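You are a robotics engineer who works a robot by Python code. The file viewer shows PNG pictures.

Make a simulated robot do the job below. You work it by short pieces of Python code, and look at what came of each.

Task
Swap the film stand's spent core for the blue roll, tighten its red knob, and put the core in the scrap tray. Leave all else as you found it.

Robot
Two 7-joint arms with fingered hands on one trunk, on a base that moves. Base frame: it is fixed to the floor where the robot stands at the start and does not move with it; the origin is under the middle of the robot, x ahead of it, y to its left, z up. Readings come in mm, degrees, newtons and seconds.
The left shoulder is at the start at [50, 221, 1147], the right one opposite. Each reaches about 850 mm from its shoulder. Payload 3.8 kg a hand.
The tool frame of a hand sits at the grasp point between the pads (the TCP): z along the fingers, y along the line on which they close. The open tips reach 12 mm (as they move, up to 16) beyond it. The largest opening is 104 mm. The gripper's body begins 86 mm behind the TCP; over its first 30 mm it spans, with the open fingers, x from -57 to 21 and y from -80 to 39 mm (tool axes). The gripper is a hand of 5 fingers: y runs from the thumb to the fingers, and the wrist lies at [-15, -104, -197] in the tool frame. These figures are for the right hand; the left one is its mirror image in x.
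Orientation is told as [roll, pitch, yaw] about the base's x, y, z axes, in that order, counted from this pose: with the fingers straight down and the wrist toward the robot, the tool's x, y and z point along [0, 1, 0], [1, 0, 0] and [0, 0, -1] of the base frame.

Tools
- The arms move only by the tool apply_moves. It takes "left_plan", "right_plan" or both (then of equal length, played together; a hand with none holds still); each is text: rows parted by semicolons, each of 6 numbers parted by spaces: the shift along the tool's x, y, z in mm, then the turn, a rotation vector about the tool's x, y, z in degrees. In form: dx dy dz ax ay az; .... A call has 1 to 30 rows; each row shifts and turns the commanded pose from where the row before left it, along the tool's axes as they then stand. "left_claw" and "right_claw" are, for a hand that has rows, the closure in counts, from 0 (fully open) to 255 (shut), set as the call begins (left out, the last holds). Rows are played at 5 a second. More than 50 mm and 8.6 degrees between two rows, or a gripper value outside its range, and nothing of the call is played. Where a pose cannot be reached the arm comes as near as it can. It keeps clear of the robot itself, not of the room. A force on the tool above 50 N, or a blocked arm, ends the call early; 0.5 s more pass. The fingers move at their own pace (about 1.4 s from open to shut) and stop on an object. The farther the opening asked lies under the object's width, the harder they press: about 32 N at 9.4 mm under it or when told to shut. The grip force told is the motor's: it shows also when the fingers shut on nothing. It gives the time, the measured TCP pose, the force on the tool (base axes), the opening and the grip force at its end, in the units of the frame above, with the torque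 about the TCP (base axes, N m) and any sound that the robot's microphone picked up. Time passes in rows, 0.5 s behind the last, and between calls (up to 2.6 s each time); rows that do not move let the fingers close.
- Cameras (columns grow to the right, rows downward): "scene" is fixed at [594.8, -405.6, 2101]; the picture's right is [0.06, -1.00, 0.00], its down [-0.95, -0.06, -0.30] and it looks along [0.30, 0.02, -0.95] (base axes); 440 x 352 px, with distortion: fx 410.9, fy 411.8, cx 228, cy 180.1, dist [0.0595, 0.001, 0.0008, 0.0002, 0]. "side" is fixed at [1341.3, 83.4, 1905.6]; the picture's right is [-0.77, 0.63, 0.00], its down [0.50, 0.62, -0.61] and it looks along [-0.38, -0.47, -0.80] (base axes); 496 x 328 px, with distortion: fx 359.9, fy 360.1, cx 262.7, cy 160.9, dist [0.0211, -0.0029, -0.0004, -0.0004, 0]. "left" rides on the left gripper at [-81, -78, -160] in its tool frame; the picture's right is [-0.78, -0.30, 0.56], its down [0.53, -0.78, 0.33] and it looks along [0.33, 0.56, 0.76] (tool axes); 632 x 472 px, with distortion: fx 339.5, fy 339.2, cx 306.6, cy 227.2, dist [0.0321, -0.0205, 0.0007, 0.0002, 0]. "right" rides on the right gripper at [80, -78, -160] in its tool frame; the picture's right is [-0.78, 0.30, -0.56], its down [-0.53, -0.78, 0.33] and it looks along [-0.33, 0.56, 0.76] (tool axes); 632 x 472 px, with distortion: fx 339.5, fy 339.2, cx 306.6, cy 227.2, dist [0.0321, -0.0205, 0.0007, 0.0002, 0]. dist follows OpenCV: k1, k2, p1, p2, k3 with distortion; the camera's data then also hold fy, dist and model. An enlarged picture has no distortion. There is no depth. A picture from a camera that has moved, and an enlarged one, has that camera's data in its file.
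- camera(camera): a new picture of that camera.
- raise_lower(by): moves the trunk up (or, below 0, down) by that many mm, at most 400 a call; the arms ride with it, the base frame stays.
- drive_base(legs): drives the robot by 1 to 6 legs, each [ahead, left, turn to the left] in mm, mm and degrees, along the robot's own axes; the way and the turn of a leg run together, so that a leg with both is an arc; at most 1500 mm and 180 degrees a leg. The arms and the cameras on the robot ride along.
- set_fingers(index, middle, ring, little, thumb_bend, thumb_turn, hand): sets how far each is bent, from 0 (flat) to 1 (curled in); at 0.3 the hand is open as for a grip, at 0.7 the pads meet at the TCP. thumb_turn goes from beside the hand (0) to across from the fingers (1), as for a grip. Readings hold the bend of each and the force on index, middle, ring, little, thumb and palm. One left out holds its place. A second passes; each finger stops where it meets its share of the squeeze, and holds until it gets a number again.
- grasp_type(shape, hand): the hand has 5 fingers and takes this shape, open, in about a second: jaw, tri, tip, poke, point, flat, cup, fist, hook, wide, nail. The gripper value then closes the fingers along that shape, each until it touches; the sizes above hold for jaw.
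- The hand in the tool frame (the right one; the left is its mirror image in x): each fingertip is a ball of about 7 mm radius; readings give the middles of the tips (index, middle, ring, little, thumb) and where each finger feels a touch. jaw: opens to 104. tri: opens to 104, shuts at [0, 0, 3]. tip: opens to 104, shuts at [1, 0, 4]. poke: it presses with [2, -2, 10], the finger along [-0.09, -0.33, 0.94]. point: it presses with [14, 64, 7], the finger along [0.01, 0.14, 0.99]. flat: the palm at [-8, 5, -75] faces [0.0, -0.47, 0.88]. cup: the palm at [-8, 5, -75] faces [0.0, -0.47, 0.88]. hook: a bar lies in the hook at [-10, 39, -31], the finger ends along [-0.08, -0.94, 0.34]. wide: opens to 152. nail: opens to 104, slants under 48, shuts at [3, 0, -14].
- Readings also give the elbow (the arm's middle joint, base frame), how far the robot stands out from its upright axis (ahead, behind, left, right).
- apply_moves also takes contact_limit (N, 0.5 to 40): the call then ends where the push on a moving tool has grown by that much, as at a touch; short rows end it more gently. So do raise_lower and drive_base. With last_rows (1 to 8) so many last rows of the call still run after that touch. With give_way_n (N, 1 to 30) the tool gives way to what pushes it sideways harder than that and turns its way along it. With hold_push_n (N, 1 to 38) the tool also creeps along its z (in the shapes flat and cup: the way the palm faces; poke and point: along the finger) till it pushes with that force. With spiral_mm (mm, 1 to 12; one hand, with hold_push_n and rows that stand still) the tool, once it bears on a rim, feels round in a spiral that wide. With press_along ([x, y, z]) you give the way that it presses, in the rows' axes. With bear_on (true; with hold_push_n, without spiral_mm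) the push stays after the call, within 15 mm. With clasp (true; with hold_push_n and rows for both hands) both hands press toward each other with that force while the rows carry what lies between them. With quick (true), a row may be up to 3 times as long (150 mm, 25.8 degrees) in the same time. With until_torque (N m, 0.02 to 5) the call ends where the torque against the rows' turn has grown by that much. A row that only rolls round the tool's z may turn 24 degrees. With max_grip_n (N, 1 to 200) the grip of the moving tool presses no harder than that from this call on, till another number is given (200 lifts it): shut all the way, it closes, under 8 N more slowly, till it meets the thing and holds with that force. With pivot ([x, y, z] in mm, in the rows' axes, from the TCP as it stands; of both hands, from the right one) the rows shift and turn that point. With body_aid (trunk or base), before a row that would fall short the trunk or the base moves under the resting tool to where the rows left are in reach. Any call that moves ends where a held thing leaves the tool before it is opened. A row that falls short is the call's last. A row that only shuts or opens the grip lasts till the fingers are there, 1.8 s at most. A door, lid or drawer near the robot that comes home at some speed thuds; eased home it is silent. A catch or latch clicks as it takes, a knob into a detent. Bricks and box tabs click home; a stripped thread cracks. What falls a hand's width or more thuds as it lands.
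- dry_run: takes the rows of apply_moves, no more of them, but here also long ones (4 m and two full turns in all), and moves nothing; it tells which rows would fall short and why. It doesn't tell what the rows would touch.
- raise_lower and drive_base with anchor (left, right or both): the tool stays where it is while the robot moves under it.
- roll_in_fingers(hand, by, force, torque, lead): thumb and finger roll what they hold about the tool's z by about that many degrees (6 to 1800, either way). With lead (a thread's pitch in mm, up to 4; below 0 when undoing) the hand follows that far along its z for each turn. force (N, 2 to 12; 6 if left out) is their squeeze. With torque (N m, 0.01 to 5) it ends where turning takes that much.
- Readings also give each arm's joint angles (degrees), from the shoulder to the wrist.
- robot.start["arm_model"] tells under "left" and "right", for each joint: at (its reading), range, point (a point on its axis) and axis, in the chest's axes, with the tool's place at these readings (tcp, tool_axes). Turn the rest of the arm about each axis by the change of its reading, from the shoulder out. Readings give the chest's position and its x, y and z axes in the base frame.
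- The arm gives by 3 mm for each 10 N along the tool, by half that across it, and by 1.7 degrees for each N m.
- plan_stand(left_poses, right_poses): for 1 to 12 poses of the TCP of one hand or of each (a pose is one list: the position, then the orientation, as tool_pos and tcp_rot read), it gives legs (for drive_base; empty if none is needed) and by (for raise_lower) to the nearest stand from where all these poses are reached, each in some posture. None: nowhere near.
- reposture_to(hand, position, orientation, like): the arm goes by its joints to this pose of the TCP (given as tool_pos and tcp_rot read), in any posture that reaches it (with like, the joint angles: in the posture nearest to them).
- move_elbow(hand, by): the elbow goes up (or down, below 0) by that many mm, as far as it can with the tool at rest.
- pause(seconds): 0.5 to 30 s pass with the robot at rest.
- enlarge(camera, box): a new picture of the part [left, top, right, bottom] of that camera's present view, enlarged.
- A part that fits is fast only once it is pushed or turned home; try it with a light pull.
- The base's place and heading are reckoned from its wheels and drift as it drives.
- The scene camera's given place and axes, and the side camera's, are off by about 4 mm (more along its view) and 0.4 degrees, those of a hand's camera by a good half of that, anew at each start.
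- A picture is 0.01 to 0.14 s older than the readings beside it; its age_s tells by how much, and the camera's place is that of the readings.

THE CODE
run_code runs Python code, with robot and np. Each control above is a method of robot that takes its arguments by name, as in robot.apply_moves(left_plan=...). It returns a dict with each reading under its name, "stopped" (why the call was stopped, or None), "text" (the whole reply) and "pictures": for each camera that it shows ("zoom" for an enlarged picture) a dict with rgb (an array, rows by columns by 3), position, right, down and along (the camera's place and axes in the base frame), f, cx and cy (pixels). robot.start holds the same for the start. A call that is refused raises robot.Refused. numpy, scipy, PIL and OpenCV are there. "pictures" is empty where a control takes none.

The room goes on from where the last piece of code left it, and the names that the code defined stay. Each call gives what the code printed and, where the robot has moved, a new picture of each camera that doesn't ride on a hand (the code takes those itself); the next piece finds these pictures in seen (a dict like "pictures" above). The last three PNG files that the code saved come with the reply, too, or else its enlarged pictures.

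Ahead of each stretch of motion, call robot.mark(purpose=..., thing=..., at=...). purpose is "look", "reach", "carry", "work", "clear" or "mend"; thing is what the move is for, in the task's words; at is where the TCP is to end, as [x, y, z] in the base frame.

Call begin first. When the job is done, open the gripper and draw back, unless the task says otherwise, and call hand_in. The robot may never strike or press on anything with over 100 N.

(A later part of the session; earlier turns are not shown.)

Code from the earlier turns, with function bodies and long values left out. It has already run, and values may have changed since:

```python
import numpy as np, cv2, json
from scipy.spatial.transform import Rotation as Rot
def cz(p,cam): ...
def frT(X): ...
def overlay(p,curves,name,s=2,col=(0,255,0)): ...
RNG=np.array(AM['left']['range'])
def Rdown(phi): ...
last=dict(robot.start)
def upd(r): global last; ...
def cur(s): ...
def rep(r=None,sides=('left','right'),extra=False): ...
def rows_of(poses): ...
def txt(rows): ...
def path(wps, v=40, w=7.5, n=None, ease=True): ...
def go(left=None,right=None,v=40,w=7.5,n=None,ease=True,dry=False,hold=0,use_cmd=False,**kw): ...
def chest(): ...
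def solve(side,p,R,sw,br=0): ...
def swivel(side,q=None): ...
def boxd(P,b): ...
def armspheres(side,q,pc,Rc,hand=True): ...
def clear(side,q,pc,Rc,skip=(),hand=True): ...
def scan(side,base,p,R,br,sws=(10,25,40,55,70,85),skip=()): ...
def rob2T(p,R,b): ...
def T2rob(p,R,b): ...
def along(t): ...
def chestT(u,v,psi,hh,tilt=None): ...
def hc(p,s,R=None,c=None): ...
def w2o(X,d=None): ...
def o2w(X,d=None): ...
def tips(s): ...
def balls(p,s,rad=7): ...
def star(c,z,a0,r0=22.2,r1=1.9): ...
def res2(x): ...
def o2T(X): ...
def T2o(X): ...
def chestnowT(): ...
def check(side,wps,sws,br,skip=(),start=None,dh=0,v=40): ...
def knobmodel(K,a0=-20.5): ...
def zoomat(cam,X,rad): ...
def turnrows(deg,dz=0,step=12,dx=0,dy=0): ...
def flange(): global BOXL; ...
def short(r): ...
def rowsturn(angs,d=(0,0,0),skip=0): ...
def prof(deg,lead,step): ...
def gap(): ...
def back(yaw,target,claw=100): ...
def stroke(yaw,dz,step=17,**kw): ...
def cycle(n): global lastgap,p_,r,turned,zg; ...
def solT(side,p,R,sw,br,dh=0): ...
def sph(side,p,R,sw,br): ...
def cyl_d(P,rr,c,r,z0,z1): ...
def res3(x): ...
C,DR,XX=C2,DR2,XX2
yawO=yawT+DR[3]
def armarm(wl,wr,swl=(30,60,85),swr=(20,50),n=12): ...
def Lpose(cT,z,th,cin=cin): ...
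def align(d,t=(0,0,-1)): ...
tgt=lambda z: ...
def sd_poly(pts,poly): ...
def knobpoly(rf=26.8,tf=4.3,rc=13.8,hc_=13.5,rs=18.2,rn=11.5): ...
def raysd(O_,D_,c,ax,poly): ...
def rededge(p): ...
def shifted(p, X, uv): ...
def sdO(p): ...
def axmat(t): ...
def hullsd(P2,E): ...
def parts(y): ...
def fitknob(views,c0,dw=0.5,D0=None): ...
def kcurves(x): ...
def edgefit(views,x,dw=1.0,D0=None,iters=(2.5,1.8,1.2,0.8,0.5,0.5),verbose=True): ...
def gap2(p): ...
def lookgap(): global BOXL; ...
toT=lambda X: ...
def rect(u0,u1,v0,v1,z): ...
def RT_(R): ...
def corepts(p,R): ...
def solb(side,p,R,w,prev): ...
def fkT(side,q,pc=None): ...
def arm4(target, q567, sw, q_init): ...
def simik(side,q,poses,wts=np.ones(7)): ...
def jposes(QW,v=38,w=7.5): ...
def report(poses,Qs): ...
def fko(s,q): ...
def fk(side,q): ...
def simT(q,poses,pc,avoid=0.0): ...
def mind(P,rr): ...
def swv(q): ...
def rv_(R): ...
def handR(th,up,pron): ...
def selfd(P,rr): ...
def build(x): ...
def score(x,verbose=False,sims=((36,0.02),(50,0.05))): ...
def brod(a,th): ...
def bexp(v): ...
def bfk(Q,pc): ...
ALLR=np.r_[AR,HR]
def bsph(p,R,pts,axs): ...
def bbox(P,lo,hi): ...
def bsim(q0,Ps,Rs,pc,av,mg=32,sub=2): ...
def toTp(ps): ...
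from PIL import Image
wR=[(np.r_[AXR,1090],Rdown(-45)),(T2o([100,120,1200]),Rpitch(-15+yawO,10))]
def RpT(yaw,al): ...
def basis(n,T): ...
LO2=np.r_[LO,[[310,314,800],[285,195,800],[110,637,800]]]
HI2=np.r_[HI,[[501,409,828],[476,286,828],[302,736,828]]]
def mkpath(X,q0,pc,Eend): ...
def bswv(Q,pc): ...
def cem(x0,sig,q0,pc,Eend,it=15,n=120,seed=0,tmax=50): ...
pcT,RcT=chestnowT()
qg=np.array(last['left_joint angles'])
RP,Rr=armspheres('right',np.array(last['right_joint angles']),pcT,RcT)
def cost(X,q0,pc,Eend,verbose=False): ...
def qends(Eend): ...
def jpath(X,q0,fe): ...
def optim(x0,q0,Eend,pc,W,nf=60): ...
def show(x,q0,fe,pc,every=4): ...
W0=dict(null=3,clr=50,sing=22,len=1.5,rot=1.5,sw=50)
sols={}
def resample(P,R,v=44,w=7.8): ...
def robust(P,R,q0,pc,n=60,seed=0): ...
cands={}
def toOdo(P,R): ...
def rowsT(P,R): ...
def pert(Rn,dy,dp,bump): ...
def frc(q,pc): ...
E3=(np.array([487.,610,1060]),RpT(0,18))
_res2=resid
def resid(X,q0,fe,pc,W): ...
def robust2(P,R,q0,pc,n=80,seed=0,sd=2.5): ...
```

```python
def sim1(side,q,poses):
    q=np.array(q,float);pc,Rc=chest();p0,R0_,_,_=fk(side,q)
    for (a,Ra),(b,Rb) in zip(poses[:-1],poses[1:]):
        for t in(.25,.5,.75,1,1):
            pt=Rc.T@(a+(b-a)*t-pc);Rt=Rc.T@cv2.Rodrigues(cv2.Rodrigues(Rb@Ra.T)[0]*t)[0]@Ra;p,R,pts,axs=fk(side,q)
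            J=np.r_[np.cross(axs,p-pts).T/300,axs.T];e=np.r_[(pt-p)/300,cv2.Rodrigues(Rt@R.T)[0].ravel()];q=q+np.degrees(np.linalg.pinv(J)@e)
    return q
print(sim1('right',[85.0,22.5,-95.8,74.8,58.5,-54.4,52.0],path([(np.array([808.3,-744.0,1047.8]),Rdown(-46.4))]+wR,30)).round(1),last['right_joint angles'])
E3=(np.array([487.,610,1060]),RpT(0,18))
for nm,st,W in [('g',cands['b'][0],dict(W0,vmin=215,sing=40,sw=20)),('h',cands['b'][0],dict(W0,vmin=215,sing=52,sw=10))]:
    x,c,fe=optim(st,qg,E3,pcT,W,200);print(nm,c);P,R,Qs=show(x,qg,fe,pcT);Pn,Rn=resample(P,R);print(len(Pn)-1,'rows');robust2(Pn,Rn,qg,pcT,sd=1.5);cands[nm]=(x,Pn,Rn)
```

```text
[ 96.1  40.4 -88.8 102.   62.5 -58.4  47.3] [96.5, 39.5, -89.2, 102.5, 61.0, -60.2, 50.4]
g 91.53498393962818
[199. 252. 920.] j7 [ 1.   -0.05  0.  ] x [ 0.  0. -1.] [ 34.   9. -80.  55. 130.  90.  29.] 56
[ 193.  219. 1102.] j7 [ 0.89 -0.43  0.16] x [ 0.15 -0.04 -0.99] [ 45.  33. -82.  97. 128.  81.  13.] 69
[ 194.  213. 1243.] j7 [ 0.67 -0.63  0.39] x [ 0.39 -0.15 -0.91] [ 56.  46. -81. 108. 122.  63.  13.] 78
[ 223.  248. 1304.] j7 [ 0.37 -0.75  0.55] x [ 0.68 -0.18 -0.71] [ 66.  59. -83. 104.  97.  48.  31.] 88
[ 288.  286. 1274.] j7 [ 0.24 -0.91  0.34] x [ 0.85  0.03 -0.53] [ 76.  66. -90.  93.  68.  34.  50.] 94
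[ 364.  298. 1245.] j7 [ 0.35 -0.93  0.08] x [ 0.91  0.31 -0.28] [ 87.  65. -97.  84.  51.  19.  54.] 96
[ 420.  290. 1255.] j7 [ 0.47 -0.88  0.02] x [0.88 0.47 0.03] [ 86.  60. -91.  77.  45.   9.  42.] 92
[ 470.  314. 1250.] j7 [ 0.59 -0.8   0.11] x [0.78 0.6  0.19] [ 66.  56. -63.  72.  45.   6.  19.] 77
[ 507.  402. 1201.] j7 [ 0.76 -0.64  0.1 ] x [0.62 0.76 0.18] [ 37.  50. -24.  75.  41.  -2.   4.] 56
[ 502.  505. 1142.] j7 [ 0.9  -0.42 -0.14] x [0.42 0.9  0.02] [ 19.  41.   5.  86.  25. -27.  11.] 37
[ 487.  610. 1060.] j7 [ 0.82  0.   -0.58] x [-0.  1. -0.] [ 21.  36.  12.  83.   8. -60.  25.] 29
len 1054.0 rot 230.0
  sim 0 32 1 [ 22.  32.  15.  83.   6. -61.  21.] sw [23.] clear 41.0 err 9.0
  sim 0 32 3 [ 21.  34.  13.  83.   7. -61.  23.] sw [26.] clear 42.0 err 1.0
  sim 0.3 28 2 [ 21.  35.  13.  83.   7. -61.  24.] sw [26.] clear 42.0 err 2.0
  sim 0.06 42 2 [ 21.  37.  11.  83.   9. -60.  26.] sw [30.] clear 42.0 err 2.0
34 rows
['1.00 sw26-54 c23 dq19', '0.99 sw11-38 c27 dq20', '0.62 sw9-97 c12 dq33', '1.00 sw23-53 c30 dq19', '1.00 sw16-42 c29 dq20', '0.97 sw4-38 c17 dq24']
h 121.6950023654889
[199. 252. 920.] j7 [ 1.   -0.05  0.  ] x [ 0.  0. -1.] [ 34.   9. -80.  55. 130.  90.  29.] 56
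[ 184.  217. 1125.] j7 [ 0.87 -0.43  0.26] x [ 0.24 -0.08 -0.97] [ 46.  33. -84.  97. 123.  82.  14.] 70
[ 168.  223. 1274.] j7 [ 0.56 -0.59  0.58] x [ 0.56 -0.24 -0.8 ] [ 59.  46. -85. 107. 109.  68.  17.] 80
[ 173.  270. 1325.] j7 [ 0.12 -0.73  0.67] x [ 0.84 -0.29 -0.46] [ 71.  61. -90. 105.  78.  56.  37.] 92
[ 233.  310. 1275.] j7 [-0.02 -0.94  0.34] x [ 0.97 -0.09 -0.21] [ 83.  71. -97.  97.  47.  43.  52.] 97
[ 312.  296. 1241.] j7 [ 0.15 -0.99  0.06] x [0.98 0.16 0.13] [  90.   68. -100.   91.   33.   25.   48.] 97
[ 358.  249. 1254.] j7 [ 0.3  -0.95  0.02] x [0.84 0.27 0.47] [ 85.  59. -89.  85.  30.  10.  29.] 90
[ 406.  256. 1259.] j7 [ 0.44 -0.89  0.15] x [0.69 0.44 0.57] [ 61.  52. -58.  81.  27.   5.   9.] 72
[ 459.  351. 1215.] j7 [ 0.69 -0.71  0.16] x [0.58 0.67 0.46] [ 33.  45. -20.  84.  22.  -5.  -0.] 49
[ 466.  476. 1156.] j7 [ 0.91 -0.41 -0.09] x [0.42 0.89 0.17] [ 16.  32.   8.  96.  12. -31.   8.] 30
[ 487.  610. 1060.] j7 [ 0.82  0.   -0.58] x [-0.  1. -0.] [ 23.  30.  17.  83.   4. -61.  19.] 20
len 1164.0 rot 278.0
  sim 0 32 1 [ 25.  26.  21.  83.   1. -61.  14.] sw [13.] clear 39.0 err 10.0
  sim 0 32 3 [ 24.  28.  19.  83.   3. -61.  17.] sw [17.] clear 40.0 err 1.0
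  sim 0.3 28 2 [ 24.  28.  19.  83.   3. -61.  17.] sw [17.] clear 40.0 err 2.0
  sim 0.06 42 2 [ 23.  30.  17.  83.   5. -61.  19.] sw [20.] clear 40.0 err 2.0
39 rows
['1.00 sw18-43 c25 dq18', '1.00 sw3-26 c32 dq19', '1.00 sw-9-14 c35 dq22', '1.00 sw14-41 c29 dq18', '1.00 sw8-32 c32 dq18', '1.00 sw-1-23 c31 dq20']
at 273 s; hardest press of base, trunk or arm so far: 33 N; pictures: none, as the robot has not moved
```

```python
DU=75.;NC=9;NS=46;B2=basis(NC,NS);TS=13
OFF=np.zeros((NS,3));OFF[TS:,0]=DU
def resid(X,q0,fe,pc,W):
    n=len(X);Qs=jpath(X,q0,fe);p,R,pts,axs=bfk(Qs.reshape(-1,7),pc);S=bsph(p,R,pts,axs).reshape(n,NS,-1,3)
    Qm=(Qs[:,1:]+Qs[:,:-1])/2;pm,Rm,ptm,axm=bfk(Qm.reshape(-1,7),pc)
    J=np.concatenate([np.cross(axm,pm[:,None]-ptm)/300,axm],2).transpose(0,2,1)
    nv=np.stack([(-1)**j*np.linalg.det(np.delete(J,j,2)) for j in range(7)],1);man=np.linalg.norm(nv,axis=1);nv=(nv/man[:,None]).reshape(n,NS-1,7)
    dq=np.diff(Qs,axis=1);P=p.reshape(n,NS,3);R=R.reshape(n,NS,3,3)
    Sw=S+OFF[None,:,None];d=(bbox(Sw[:,:,:,None],LO2[:8],HI2[:8])-ALLR[:,None]);d[...,6]+=W['clr']-35;d=d.min(3)
    dR=(np.linalg.norm(S[:,:,10:,None]-RP[None,None,None,18:],axis=-1)-ALLR[10:,None]-Rr[18:]).min(axis=(2,3))
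    sing=np.degrees(np.sqrt(np.sin(np.radians(Qs[:,:,5]))**2+(np.cos(np.radians(Qs[:,:,4]))*np.sin(np.radians(Qs[:,:,3])))**2))
    m=np.minimum(Qs-RNG[:,0],RNG[:,1]-Qs)
    cb=P+np.einsum('ntij,j->nti',R,[120,-3,0]);lift=(np.maximum(0,cb[:,:1,2]+np.minimum(np.linalg.norm(cb[:,:,:2]-cb[:,:1,:2],axis=2)*1.5,60)-cb[:,:,2]))*W.get('lift',1)
    dP=np.diff(P,axis=1);dRm=np.diff(R,axis=1)
    out=[(nv*dq).sum(2)*W['null'],np.maximum(0,W['clr']-d)*.12,np.maximum(0,60-dR)*.1,np.maximum(0,W['sing']-sing)*.4,np.maximum(0,30-m)*.3,lift*.3,
         dP/40*W['len'],dRm*57.3/1.414/7.5*W['rot'],np.diff(dP,axis=1)/40*4,np.diff(dRm,axis=1)*57.3/1.414/7.5*4,dq/8*.7,np.maximum(0,X[:,-1:]-W['sw'])*.2,
         np.maximum(0,W['vmin']-P[:,:,1])*.03,np.maximum(0,P[:,:,2]-1260)*.02,np.maximum(0,Qs[:,:,1]-68)*.2]
    return np.concatenate([o.reshape(n,-1) for o in out],1)
def show(x,q0,fe,pc,every=3):
    Qs=jpath(x[None],q0,fe)[0];P,R,pts,axs=bfk(Qs,pc);sw=bswv(Qs,pc);S=bsph(P,R,pts,axs)+OFF[:,None];d=(bbox(S[:,:,None],LO2[:8],HI2[:8])-ALLR[:,None]).min(1)
    for i in range(0,NS,every): print(i,(P[i]+OFF[i]).round(0),'j7',(R[i]@[0,.6,.8]).round(2),'x',R[i][:,0].round(2),Qs[i].round(0),round(sw[i]),'cl',d[i].min().round(0),d[i].argmin())
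    print('len',np.linalg.norm(np.diff(P,axis=0),axis=1).sum().round(0),'rot',np.degrees((Rot.from_matrix(R[:-1]).inv()*Rot.from_matrix(R[1:])).magnitude()).sum().round(0))
    return P,R,Qs
E4=(np.array([560-DU,607,885]),RpT(0,11))
NC0=NC;NC=8;B2=basis(8,41);Qg=jpath(cands['g'][0][None],qg,qends(E3))[0];NC=NC0;B2=basis(NC,NS)
Qi=np.r_[Qg,np.linspace(Qg[-1],solT('left',*E4,25,0),6)[1:]];Ci=np.linalg.lstsq(B2,Qi,rcond=None)[0];xi=np.r_[Ci[1:-1].ravel(),25]
for nm,W in [('i',dict(W0,vmin=215,sing=34,sw=35,clr=50)),('j',dict(W0,vmin=215,sing=40,sw=25,clr=50))]:
    x,c,fe=optim(xi,qg,E4,pcT,W,150);print(nm,c);P,R,Qs=show(x,qg,fe,pcT);cands[nm]=(x,P,R,Qs)
    print(len(resample(P[:TS+1],R[:TS+1])[0])-1,len(resample(P[TS:],R[TS:])[0])-1)
```

```text
i 80.57295691412338
0 [199. 252. 920.] j7 [ 1.   -0.05  0.  ] x [ 0.  0. -1.] [ 34.   9. -80.  55. 130.  90.  29.] 56 cl 88.0 5
3 [ 201.  228. 1039.] j7 [ 0.94 -0.34  0.04] x [ 0.04 -0.02 -1.  ] [ 40.  28. -81.  89. 131.  82.  16.] 65 cl 68.0 0
6 [ 191.  214. 1152.] j7 [ 0.81 -0.57  0.14] x [ 0.13 -0.06 -0.99] [ 48.  41. -80. 107. 133.  70.  11.] 72 cl 48.0 0
9 [ 190.  211. 1244.] j7 [ 0.62 -0.7   0.34] x [ 0.31 -0.18 -0.93] [ 56.  49. -79. 110. 124.  56.  17.] 78 cl 48.0 0
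12 [ 203.  214. 1288.] j7 [ 0.4  -0.79  0.47] x [ 0.5  -0.24 -0.83] [ 62.  53. -80. 103. 103.  43.  33.] 83 cl 51.0 0
15 [ 303.  213. 1283.] j7 [ 0.22 -0.9   0.39] x [ 0.66 -0.16 -0.74] [ 71.  56. -85.  95.  80.  33.  51.] 88 cl 50.0 1
18 [ 337.  215. 1267.] j7 [ 0.17 -0.97  0.19] x [ 0.79  0.02 -0.61] [ 83.  57. -94.  89.  63.  23.  62.] 94 cl 75.0 1
21 [ 378.  223. 1261.] j7 [ 0.23 -0.97  0.06] x [ 0.89  0.18 -0.42] [ 91.  57. -99.  85.  53.  16.  63.] 97 cl 98.0 1
24 [ 417.  225. 1258.] j7 [ 0.32 -0.95  0.06] x [ 0.93  0.3  -0.21] [ 86.  55. -92.  82.  51.  12.  49.] 92 cl 104.0 1
27 [ 454.  233. 1240.] j7 [ 0.43 -0.9   0.11] x [ 0.9   0.42 -0.07] [ 68.  52. -70.  78.  54.   8.  26.] 80 cl 79.0 6
30 [ 488.  264. 1209.] j7 [ 0.56 -0.82  0.12] x [ 0.83  0.56 -0.03] [ 48.  47. -43.  78.  53.   1.   9.] 62 cl 53.0 6
33 [ 510.  308. 1190.] j7 [ 0.68 -0.73  0.06] x [ 0.74  0.67 -0.09] [ 34.  39. -19.  82.  42. -11.   7.] 44 cl 41.0 6
36 [ 539.  384. 1160.] j7 [ 0.82 -0.56 -0.08] x [ 0.54  0.82 -0.18] [ 26.  31.  -1.  86.  26. -26.  15.] 29 cl 32.0 6
39 [ 562.  470. 1093.] j7 [ 0.9  -0.34 -0.29] x [ 0.29  0.94 -0.21] [ 22.  27.   9.  84.  13. -37.  22.] 22 cl 36.0 6
42 [570. 538. 998.] j7 [ 0.85 -0.15 -0.5 ] x [ 0.1   0.99 -0.12] [ 22.  27.  11.  74.   6. -42.  24.] 21 cl 39.0 6
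45 [560. 607. 885.] j7 [ 0.74  0.   -0.67] x [-0.  1. -0.] [ 24.  28.  10.  56.   4. -41.  23.] 24 cl 46.0 6
len 1123.0 rot 231.0
13 24
j 89.3611962184332
0 [199. 252. 920.] j7 [ 1.   -0.05  0.  ] x [ 0.  0. -1.] [ 34.   9. -80.  55. 130.  90.  29.] 56 cl 88.0 5
3 [ 197.  228. 1047.] j7 [ 0.93 -0.35  0.1 ] x [ 0.1  -0.03 -1.  ] [ 41.  28. -82.  89. 128.  83.  17.] 66 cl 68.0 0
6 [ 182.  215. 1168.] j7 [ 0.79 -0.57  0.24] x [ 0.23 -0.09 -0.97] [ 50.  41. -82. 106. 127.  72.  12.] 73 cl 48.0 0
9 [ 177.  215. 1261.] j7 [ 0.57 -0.69  0.45] x [ 0.44 -0.21 -0.88] [ 58.  49. -82. 110. 116.  59.  18.] 80 cl 47.0 0
12 [ 187.  220. 1299.] j7 [ 0.3  -0.78  0.54] x [ 0.64 -0.26 -0.72] [ 66.  54. -84. 103.  95.  47.  34.] 86 cl 51.0 0
15 [ 292.  218. 1286.] j7 [ 0.12 -0.91  0.41] x [ 0.79 -0.16 -0.6 ] [ 76.  57. -91.  94.  72.  36.  51.] 92 cl 57.0 1
18 [ 330.  218. 1266.] j7 [ 0.1  -0.98  0.17] x [ 0.9   0.01 -0.45] [  89.   57. -100.   89.   55.   26.   61.] 97 cl 80.0 1
21 [ 372.  220. 1261.] j7 [ 0.18 -0.98  0.03] x [ 0.96  0.17 -0.23] [  96.   56. -105.   86.   46.   17.   60.] 100 cl 108.0 1
24 [ 409.  217. 1258.] j7 [ 0.27 -0.96  0.03] x [ 0.96  0.27 -0.01] [ 90.  54. -96.  82.  45.  12.  46.] 95 cl 112.0 1
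27 [ 449.  226. 1240.] j7 [ 0.39 -0.92  0.1 ] x [0.91 0.4  0.12] [ 71.  52. -74.  78.  47.   8.  24.] 82 cl 84.0 6
30 [ 486.  260. 1208.] j7 [ 0.53 -0.84  0.11] x [0.83 0.55 0.15] [ 50.  47. -46.  78.  46.   2.   8.] 64 cl 55.0 6
33 [ 509.  306. 1191.] j7 [ 0.68 -0.74  0.05] x [0.73 0.68 0.06] [ 35.  40. -21.  83.  35. -12.   6.] 45 cl 42.0 6
36 [ 538.  384. 1164.] j7 [ 0.83 -0.55 -0.08] x [ 0.55  0.83 -0.07] [ 26.  31.  -2.  87.  21. -27.  14.] 30 cl 33.0 6
39 [ 563.  471. 1099.] j7 [ 0.91 -0.32 -0.28] x [ 0.29  0.95 -0.14] [ 23.  27.   8.  85.  10. -38.  22.] 22 cl 35.0 6
42 [ 574.  541. 1002.] j7 [ 0.86 -0.13 -0.49] x [ 0.1   0.99 -0.09] [ 23.  27.  11.  74.   4. -43.  24.] 22 cl 36.0 6
45 [560. 607. 885.] j7 [ 0.74  0.   -0.67] x [-0.  1. -0.] [ 24.  28.  10.  56.   4. -41.  23.] 24 cl 46.0 6
len 1158.0 rot 246.0
14 25
at 273 s; hardest press of base, trunk or arm so far: 33 N; pictures: none, as the robot has not moved
```

```python
x,P,R,Qs=cands['i'];Pa,Ra=resample(P[:TS+1],R[:TS+1],v=42);rows=rowsT(Pa,Ra);print(rows.round(1))
print(robot.dry_run(left_plan=txt(rows))['text'])
r=upd(robot.pause(seconds=0.5));rep(r,('left',));print(r['left_touch'])
if r['left_grip_force']>12:
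    robot.mark(purpose='carry',thing='spent core',at=[float(a) for a in T2o(Pa[-1]).round(0)])
    r=upd(robot.apply_moves(left_plan=txt(rows)));rep(r,('left',));print(r['left_touch'],r['chest position'])
    print('predicted',Qs[TS].round(0),Pa[-1].round(0),'is',o2T(r['left_tool_pos']).round(0))
    pl=robot.camera(camera='left')['pictures']['left'];p_,R_=cur('left')
    def corecurves(p_,R_,c=(-3.5,1),xs=(-80,0,120),n=40):
        t=np.linspace(0,2*np.pi,n);return [p_+np.stack([np.full(n,x),c[0]+21.5*np.cos(t),c[1]+21.5*np.sin(t)],1)@R_.T for x in xs]
    overlay(hc(pl,'left'),corecurves(p_,R_),'l.png',s=2)
    for cam in('scene','side'):
        z=zoomat(cam,p_-[0,0,20],200);overlay(cz(z,cam),[o2w(c) for c in corecurves(p_,R_)],f'z_{cam}.png',s=2)
```

```text
[[-13.4  -2.1   3.6   2.   -0.4   0. ]
 [-31.2  -4.2   6.5   4.5  -0.7   0.1]
 [-39.5  -4.8   5.9   5.5  -0.6   0.2]
 [-39.6  -4.9   4.7   5.5  -0.7   0.5]
 [-39.7  -4.9   4.4   5.5  -1.1   0.9]
 [-39.7  -4.    4.8   5.4  -1.7   1.4]
 [-39.8  -1.7   5.4   5.2  -2.5   2.1]
 [-39.6   2.7   6.    5.   -3.5   3.2]
 [-34.4   7.9   5.5   4.7  -3.9   4.3]
 [-24.7  11.    4.3   4.5  -3.2   5. ]
 [-14.   11.7   2.8   5.   -1.7   5.3]
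 [ -2.8   8.9   0.6   4.6   0.1   4.3]
 [  1.7   3.9  -0.4   2.6   0.7   2.1]]
every row is in reach
left fingertips at the last pose, as now bent (base frame): [[910.0, -663.0, 1308.0], [917.0, -670.0, 1295.0], [928.0, -674.0, 1281.0], [938.0, -669.0, 1265.0], [876.0, -646.0, 1273.0]]
t 275.4 stopped: None
  left pos [902.8, -617.8, 919.7] rot [-89.9, -0.2, 29.2] F [0.4, 0.2, -0.1] M [0.01, 0.0, 0.01] w 31.7 g 20.9
     q [33.9, 8.6, -80.0, 55.3, 130.4, 90.2, 29.3] elb [807.6, -235.8, 1087.4] ff [10.4, 7.2, 2.0, 1.0, 20.8, 0.1]
  * left_mean force [-0.12, -0.17, 1.31]
  * left_touch [[-6.0, 16.5, 3.5], [10.4, 17.1, 3.7], [27.0, 16.5, 0.7], [43.1, 14.6, -10.4], [-0.1, -25.6, 3.1]]
  * right_mean force [0.13, -0.02, 0.1]
  * hardest press of base, trunk or arm so far 33 N
  * stops so far 1
[[-6.0, 16.5, 3.5], [10.4, 17.1, 3.7], [27.0, 16.5, 0.7], [43.1, 14.6, -10.4], [-0.1, -25.6, 3.1]]
t 278.7 stopped: None
  left pos [899.8, -654.6, 1289.2] rot [-100.2, -36.2, -26.5] F [-0.8, -0.3, -0.2] M [-0.02, -0.01, 0.02] w 31.6 g 19.9
     q [65.8, 54.4, -82.0, 100.4, 95.4, 40.4, 39.8] elb [989.1, -141.6, 1248.6] ff [10.5, 6.9, 2.0, 0.8, 20.4, 0.1]
  * left_touch [[-5.4, 17.4, 3.9], [10.8, 17.2, 3.6], [26.5, 16.9, 0.4], [43.2, 14.3, -10.1], [0.9, -26.1, 2.3]]
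  * left joints allow a turn about the tool's z of [260.0, -50.0]
  * hardest press of base, trunk or arm so far 33 N
  * stops so far 1
[[-5.4, 17.4, 3.9], [10.8, 17.2, 3.6], [26.5, 16.9, 0.4], [43.2, 14.3, -10.1], [0.9, -26.1, 2.3]] [502.0, -183.0, 1328.0]
predicted [ 65.  54. -81. 100.  95.  40.  39.] [ 210.  214. 1290.] is [ 211.  214. 1290.]
at 282 s; hardest press of base, trunk or arm so far: 33 N; pictures: scene, side, l.png, z_scene.png, z_side.png
```

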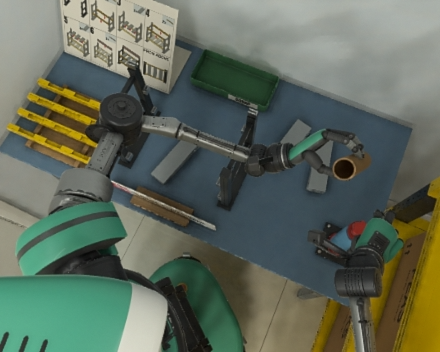

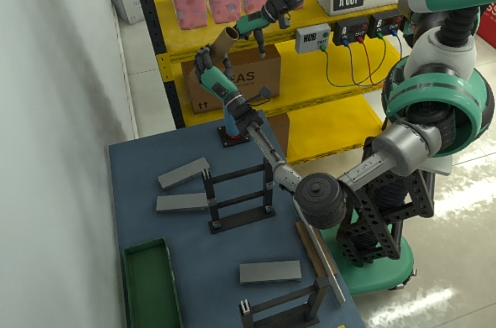

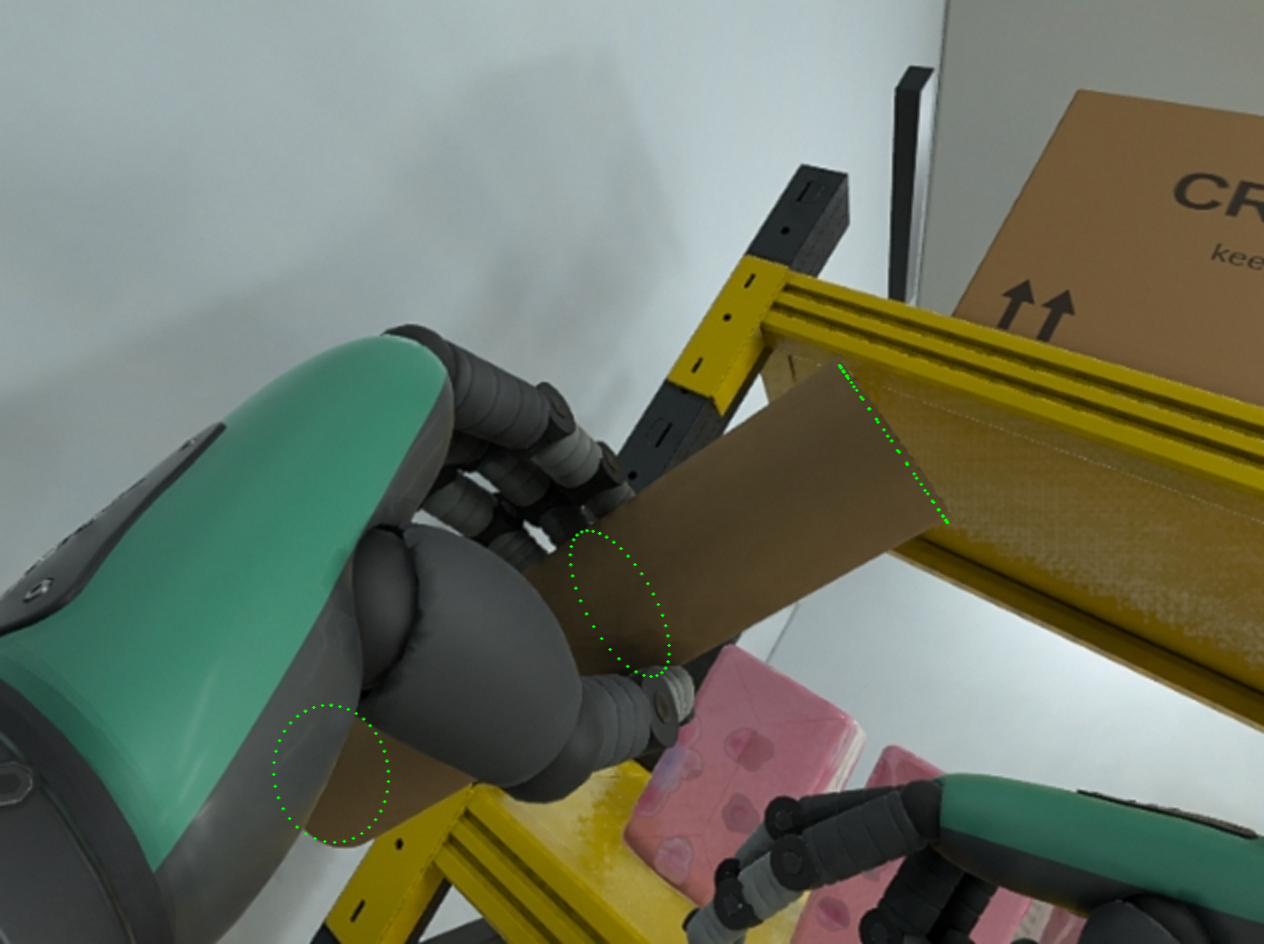

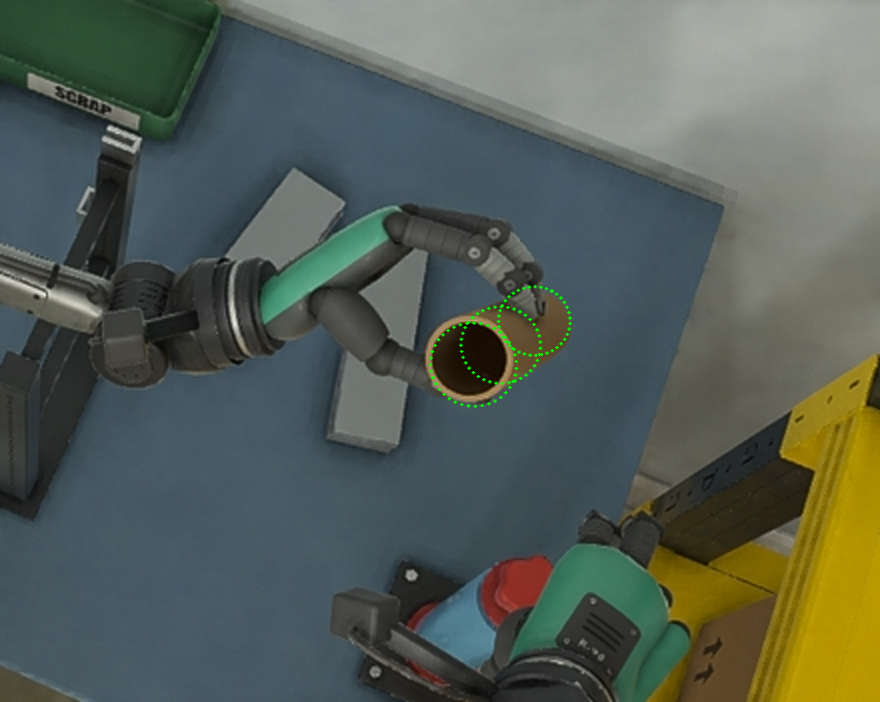

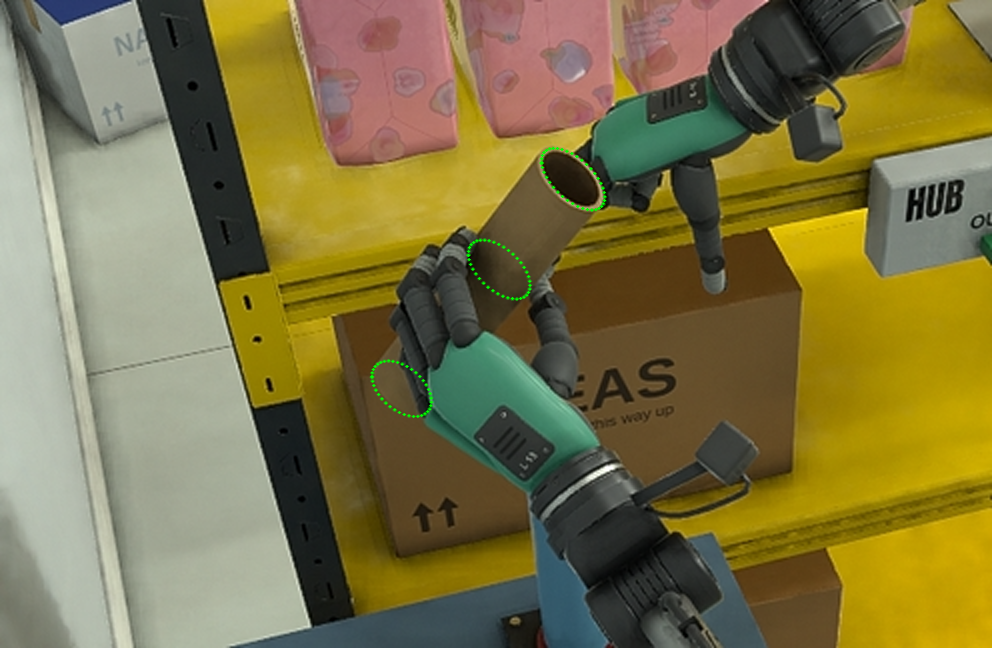

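```python
z=zoomat('scene',T2o([-60,520,300]),420)
edge=np.array([frT([0,v,800]) for v in np.linspace(100,1100,60)]);fl=np.array([frT([0,v,0]) for v in np.linspace(100,1100,30)]);fl2=np.array([frT([100,v,0]) for v in np.linspace(100,1100,30)])
overlay(cz(z,'scene'),[edge,fl,fl2],'z_scene.png',s=2)
z=zoomat('side',T2o([-100,520,550]),420);overlay(cz(z,'side'),[edge],'z_side.png',s=2)
pr=robot.camera(camera='right')['pictures']['right'];Image.fromarray(pr['rgb']).resize((1264,944),Image.LANCZOS).save('r.png')
print(len(XX),XX if len(XX)<30 else '')
```

```text
31
at 286 s; hardest press of base, trunk or arm so far: 33 N; pictures: z_scene.png, z_side.png, r.png
```

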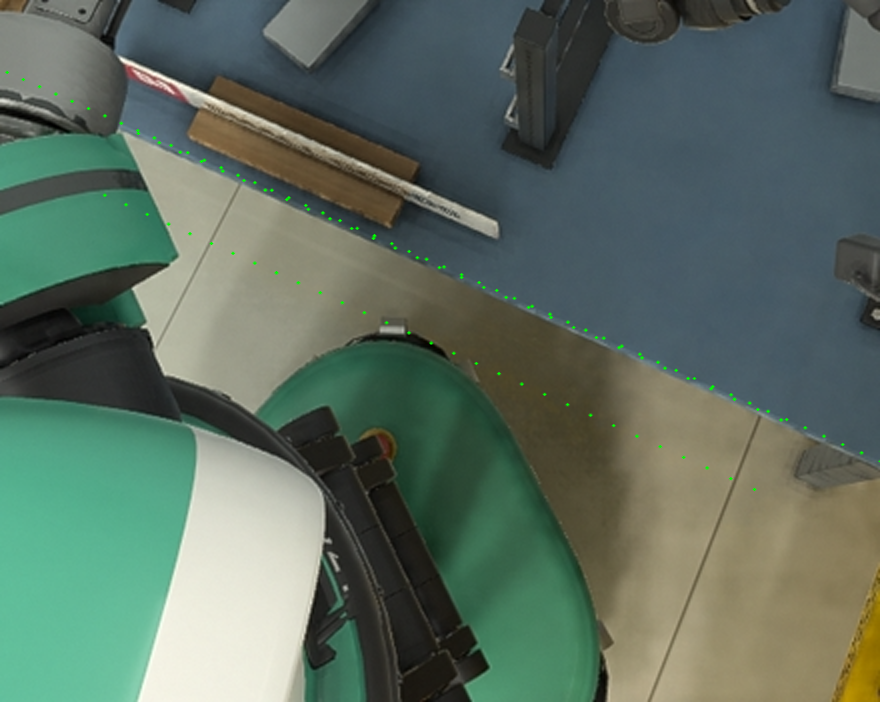

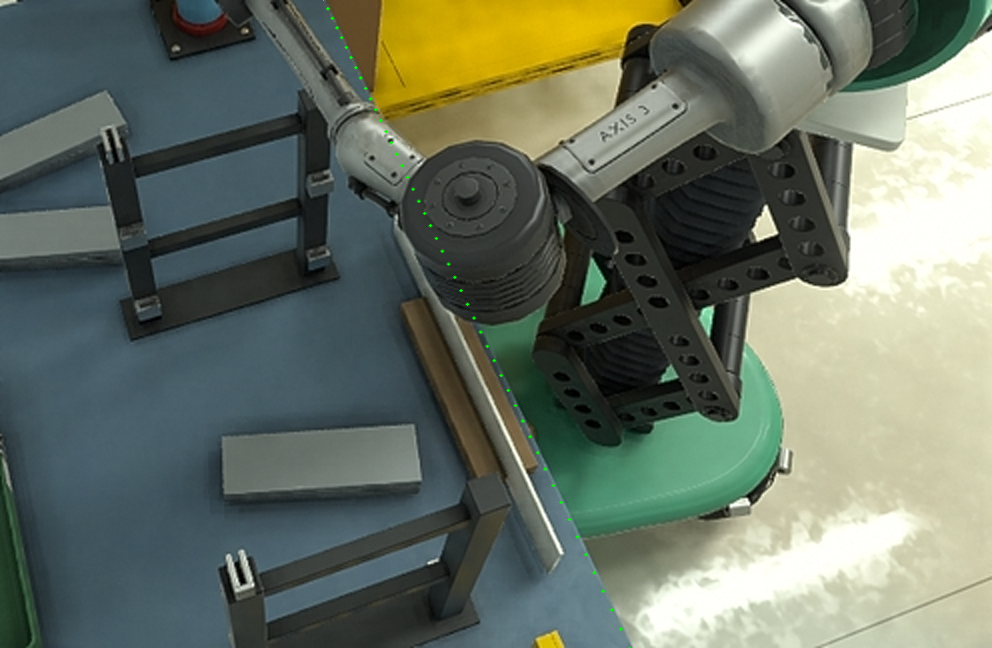

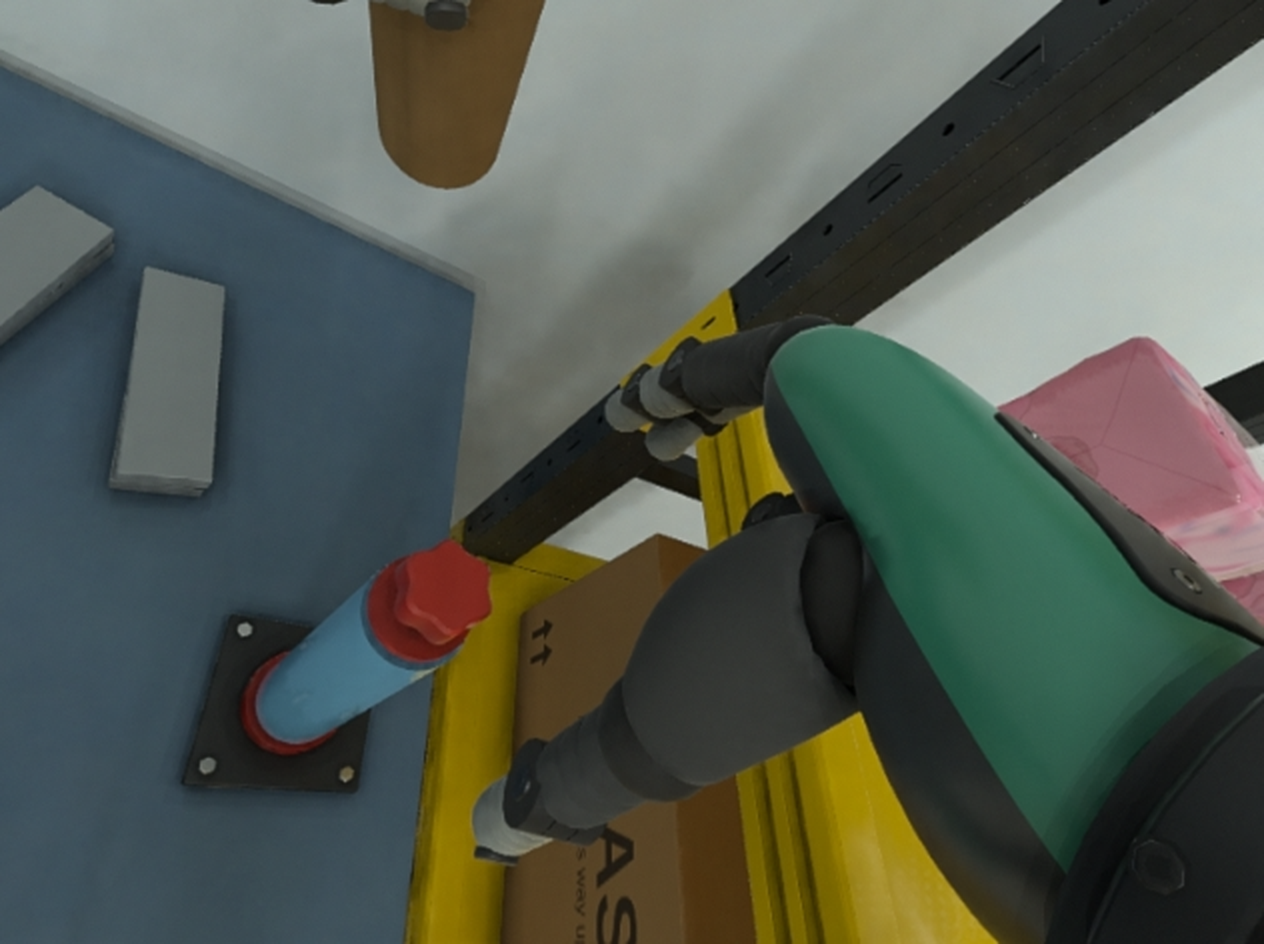

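```python
pr0=hc(pr,'right');b0=np.array(last['robot x, y, heading'])
ps_=np.radians(b0[2]-yawO);leg=[75*np.cos(ps_)+4*np.sin(ps_),-75*np.sin(ps_)+4*np.cos(ps_),0];print(leg)
robot.mark(purpose='carry',thing='spent core',at=[float(a) for a in T2o(o2T(last['left_tool_pos'])+[75,4,0]).round(0)])
r=upd(robot.drive_base(legs=[[round(leg[0],1),round(leg[1],1),0]]));print(r['text'][:1500]);rep(r)
print(r['robot x, y, heading'],o2T(r['left_tool_pos']).round(0),o2T(r['right_tool_pos']).round(0),o2T(r['right_elbow']).round(0))
pr=robot.camera(camera='right')['pictures']['right'];p_,R_=cur('left')
overlay(hc(pr,'right'),[w2o(np.array(list(XX.values()) if isinstance(XX,dict) else XX))],'r.png',s=2)
for cam in('scene','side'):
    z=zoomat(cam,p_-[0,0,20],200);overlay(cz(z,cam),[o2w(c) for c in corecurves(p_,R_)],f'z_{cam}.png',s=2)
```

```text
[np.float64(56.852403208966756), np.float64(49.07957059067516), 0]
clock: 289.8
left_tool_pos: [958.5, -672.6, 1289.5]
left_tcp_rot: [-100.2, -36.0, -26.3]
left_ft_force: [-0.8, -0.2, -1.0]
left_moment: [-0.01, -0.04, 0.01]
left_width: 31.6
left_grip_force: 19.5
left_shape: jaw
left_bend: [0.59, 0.59, 0.6, 0.64, 0.55, 1.0]
left_finger forces: [10.3, 6.6, 2.4, 1.1, 20.8, 0.0]
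left_fingertips: [[-6.1, 21.2, 4.1], [11.1, 20.6, 4.3], [28.0, 20.6, 0.0], [42.9, 18.4, -12.0], [0.8, -31.0, 3.2]]
left_touch: [[-5.9, 17.2, 3.9], [11.0, 16.0, 4.0], [26.6, 15.9, 0.2], [41.9, 12.9, -8.7], [-0.5, -26.1, 2.7]]
left_joint angles: [65.8, 54.4, -82.0, 100.4, 95.4, 40.4, 39.9]
left_elbow: [1050.9, -159.7, 1252.0]
right_tool_pos: [824.5, -718.5, 1199.3]
right_tcp_rot: [-0.2, -9.7, -37.5]
right_ft_force: [0.2, -0.6, 0.5]
right_moment: [0.03, 0.01, -0.04]
right_width: 95.8
right_grip_force: 0.0
right_shape: tri
right_bend: [0.32, 0.3, 0.95, 0.96, 0.33, 0.97]
right_finger forces: [0.0, 0.2, 0.0, 0.0, 0.0, 0.1]
right_fingertips: [[8.1, 57.5, 2.1], [-8.6, 58.9, 4.1], [-25.3, -7.3, -55.7], [-36.2, -8.7, -62.5], [-0.4, -59.8, 2.1]]
right_joint angles: [96.6, 39.4, -89.1, 102.4, 61.1, -60.3, 50.3]
right_elbow: [377.4, -641.5, 1355.1]
the trunk leant on something, up to 14 N
trunk travel left (down, up): [-398.0, 59.0]
robot x, y, heading: [571.5, -227.6, -58.7]
stands out: [631.0, 358.0, 513.0, 447.0]
chest position: [558.9, -202.6, 1327.3]
chest axes: [[0.5194, -0.8544, -0.0118], [0.8545, 0.5195, -0.0006], [0.0066, -0.0098, 0.9999]]
hardest press of base, trunk or arm
t 289.8 stopped: stopped in leg 1: the robot was blocked (trunk on something outside, left, 0.80 m up); the commanded pose is now the measured one
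  left pos [958.5, -672.6, 1289.5] rot [-100.2, -36.0, -26.3] F [-0.8, -0.2, -1.0] M [-0.01, -0.04, 0.01] w 31.6 g 19.5
     q [65.8, 54.4, -82.0, 100.4, 95.4, 40.4, 39.9] elb [1050.9, -159.7, 1252.0] ff [10.3, 6.6, 2.4, 1.1, 20.8, 0.0]
  right pos [824.5, -718.5, 1199.3] rot [-0.2, -9.7, -37.5] F [0.2, -0.6, 0.5] M [0.03, 0.01, -0.04] w 95.8 g 0.0
     q [96.6, 39.4, -89.1, 102.4, 61.1, -60.3, 50.3] elb [377.4, -641.5, 1355.1] ff [0.0, 0.2, 0.0, 0.0, 0.0, 0.1]
  * left_touch [[-5.9, 17.2, 3.9], [11.0, 16.0, 4.0], [26.6, 15.9, 0.2], [41.9, 12.9, -8.7], [-0.5, -26.1, 2.7]]
  * the trunk leant on something, up to 14 N 
  * hardest press of base, trunk or arm so far 33 N
  * stops so far 2
  * stopped in leg 1 the robot was blocked (trunk on something outside, left, 0.80 m up); the commanded pose is now the measured one
[571.5, -227.6, -58.7] [ 272.  219. 1290.] [ 163.  128. 1200.] [-282.   41. 1356.]
at 293 s; hardest press of base, trunk or arm so far: 33 N; pictures: scene, side, r.png, z_scene.png, z_side.png
```

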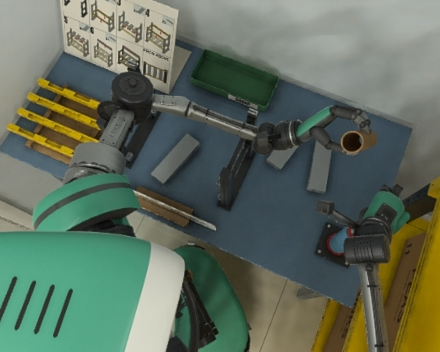

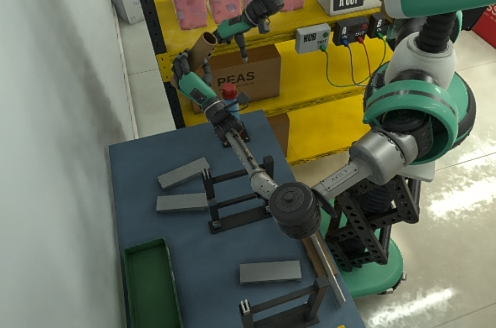

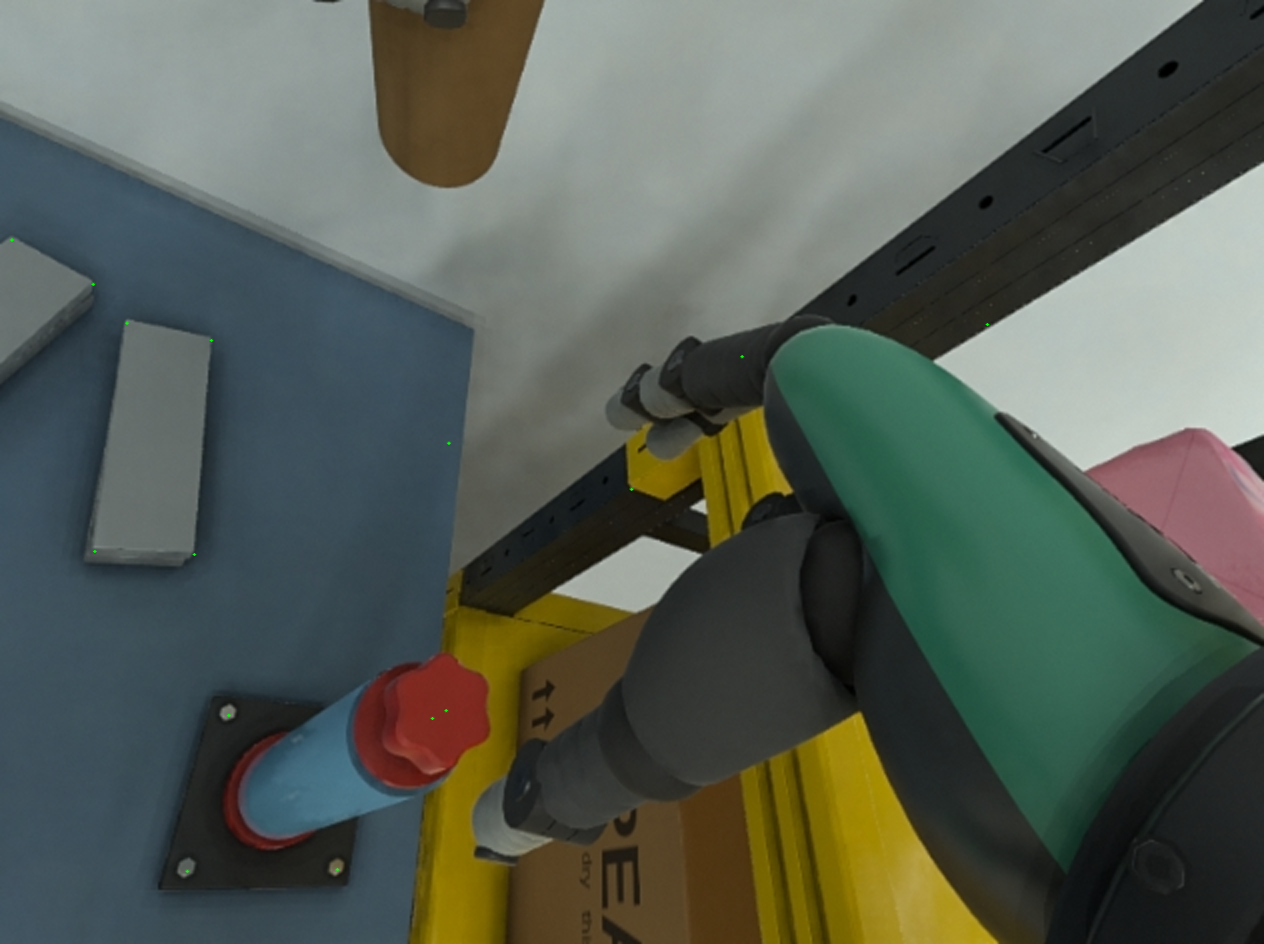

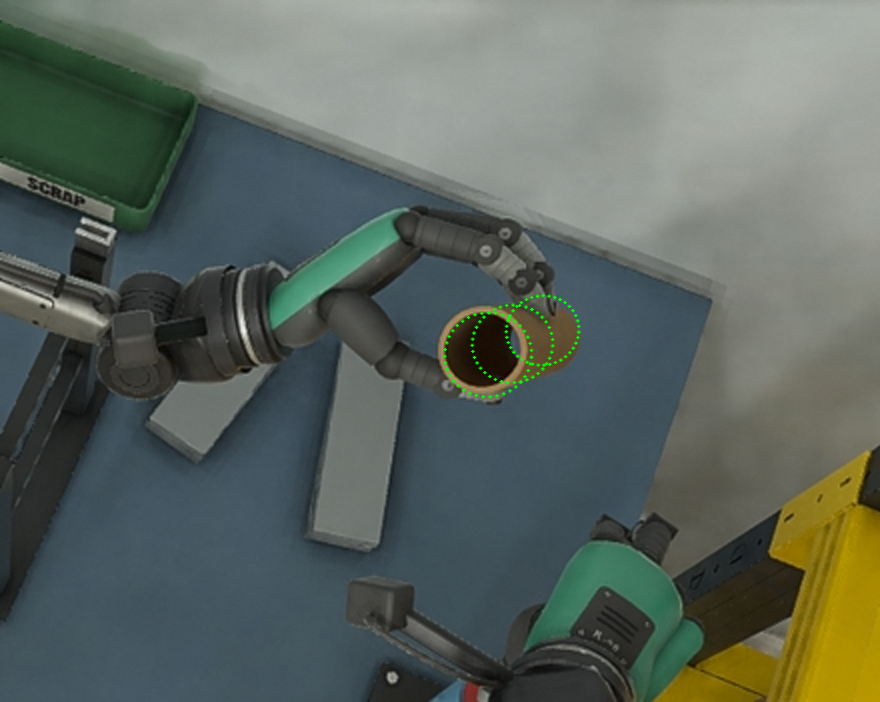

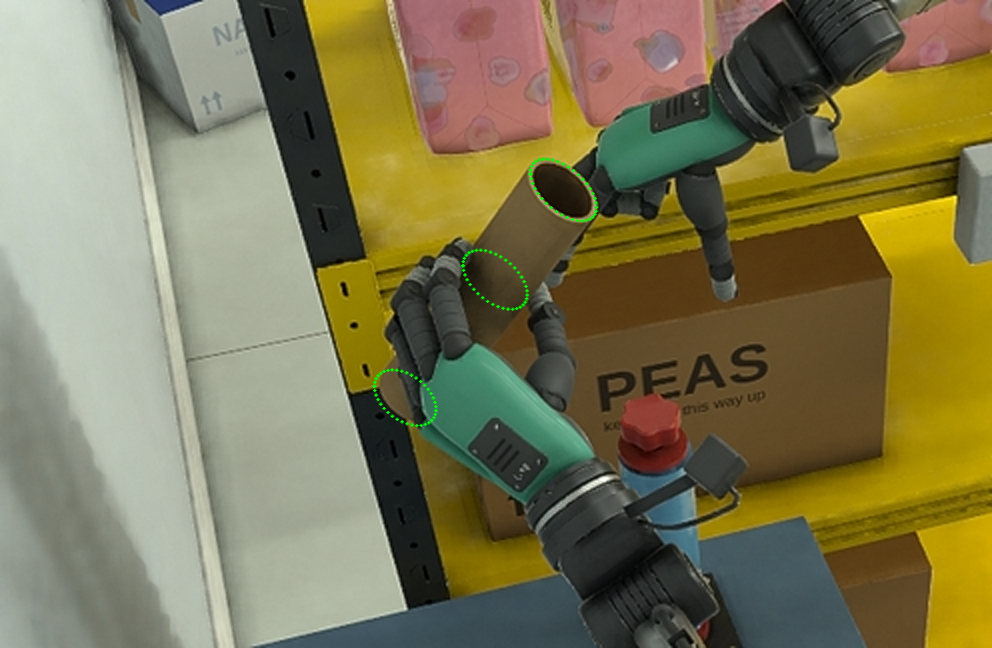

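```python
print(r['text'][1500:])
pcT,RcT=chestnowT();print(pcT)
z=zoomat('side',T2o([-30,560,800]),260);overlay(cz(z,'side'),[edge],'z_side.png',s=2)
z=zoomat('scene',T2o([-10,560,800]),260);overlay(cz(z,'scene'),[edge],'z_scene.png',s=2)
a=robot.camera(camera='scene')['pictures']['scene'];s0=robot.start['pictures']['scene']['rgb']
Image.fromarray(np.concatenate([s0,a['rgb']],1)).resize((1760,704),Image.LANCZOS).save('cmp.png')
```

```text
so far: 33 N
stops so far: 2
stopped in leg 1: the robot was blocked (trunk on something outside, left, 0.80 m up); the commanded pose is now the measured one
[-268.7   515.52 1327.73]
at 298 s; hardest press of base, trunk or arm so far: 33 N; pictures: z_side.png, z_scene.png, cmp.png
```

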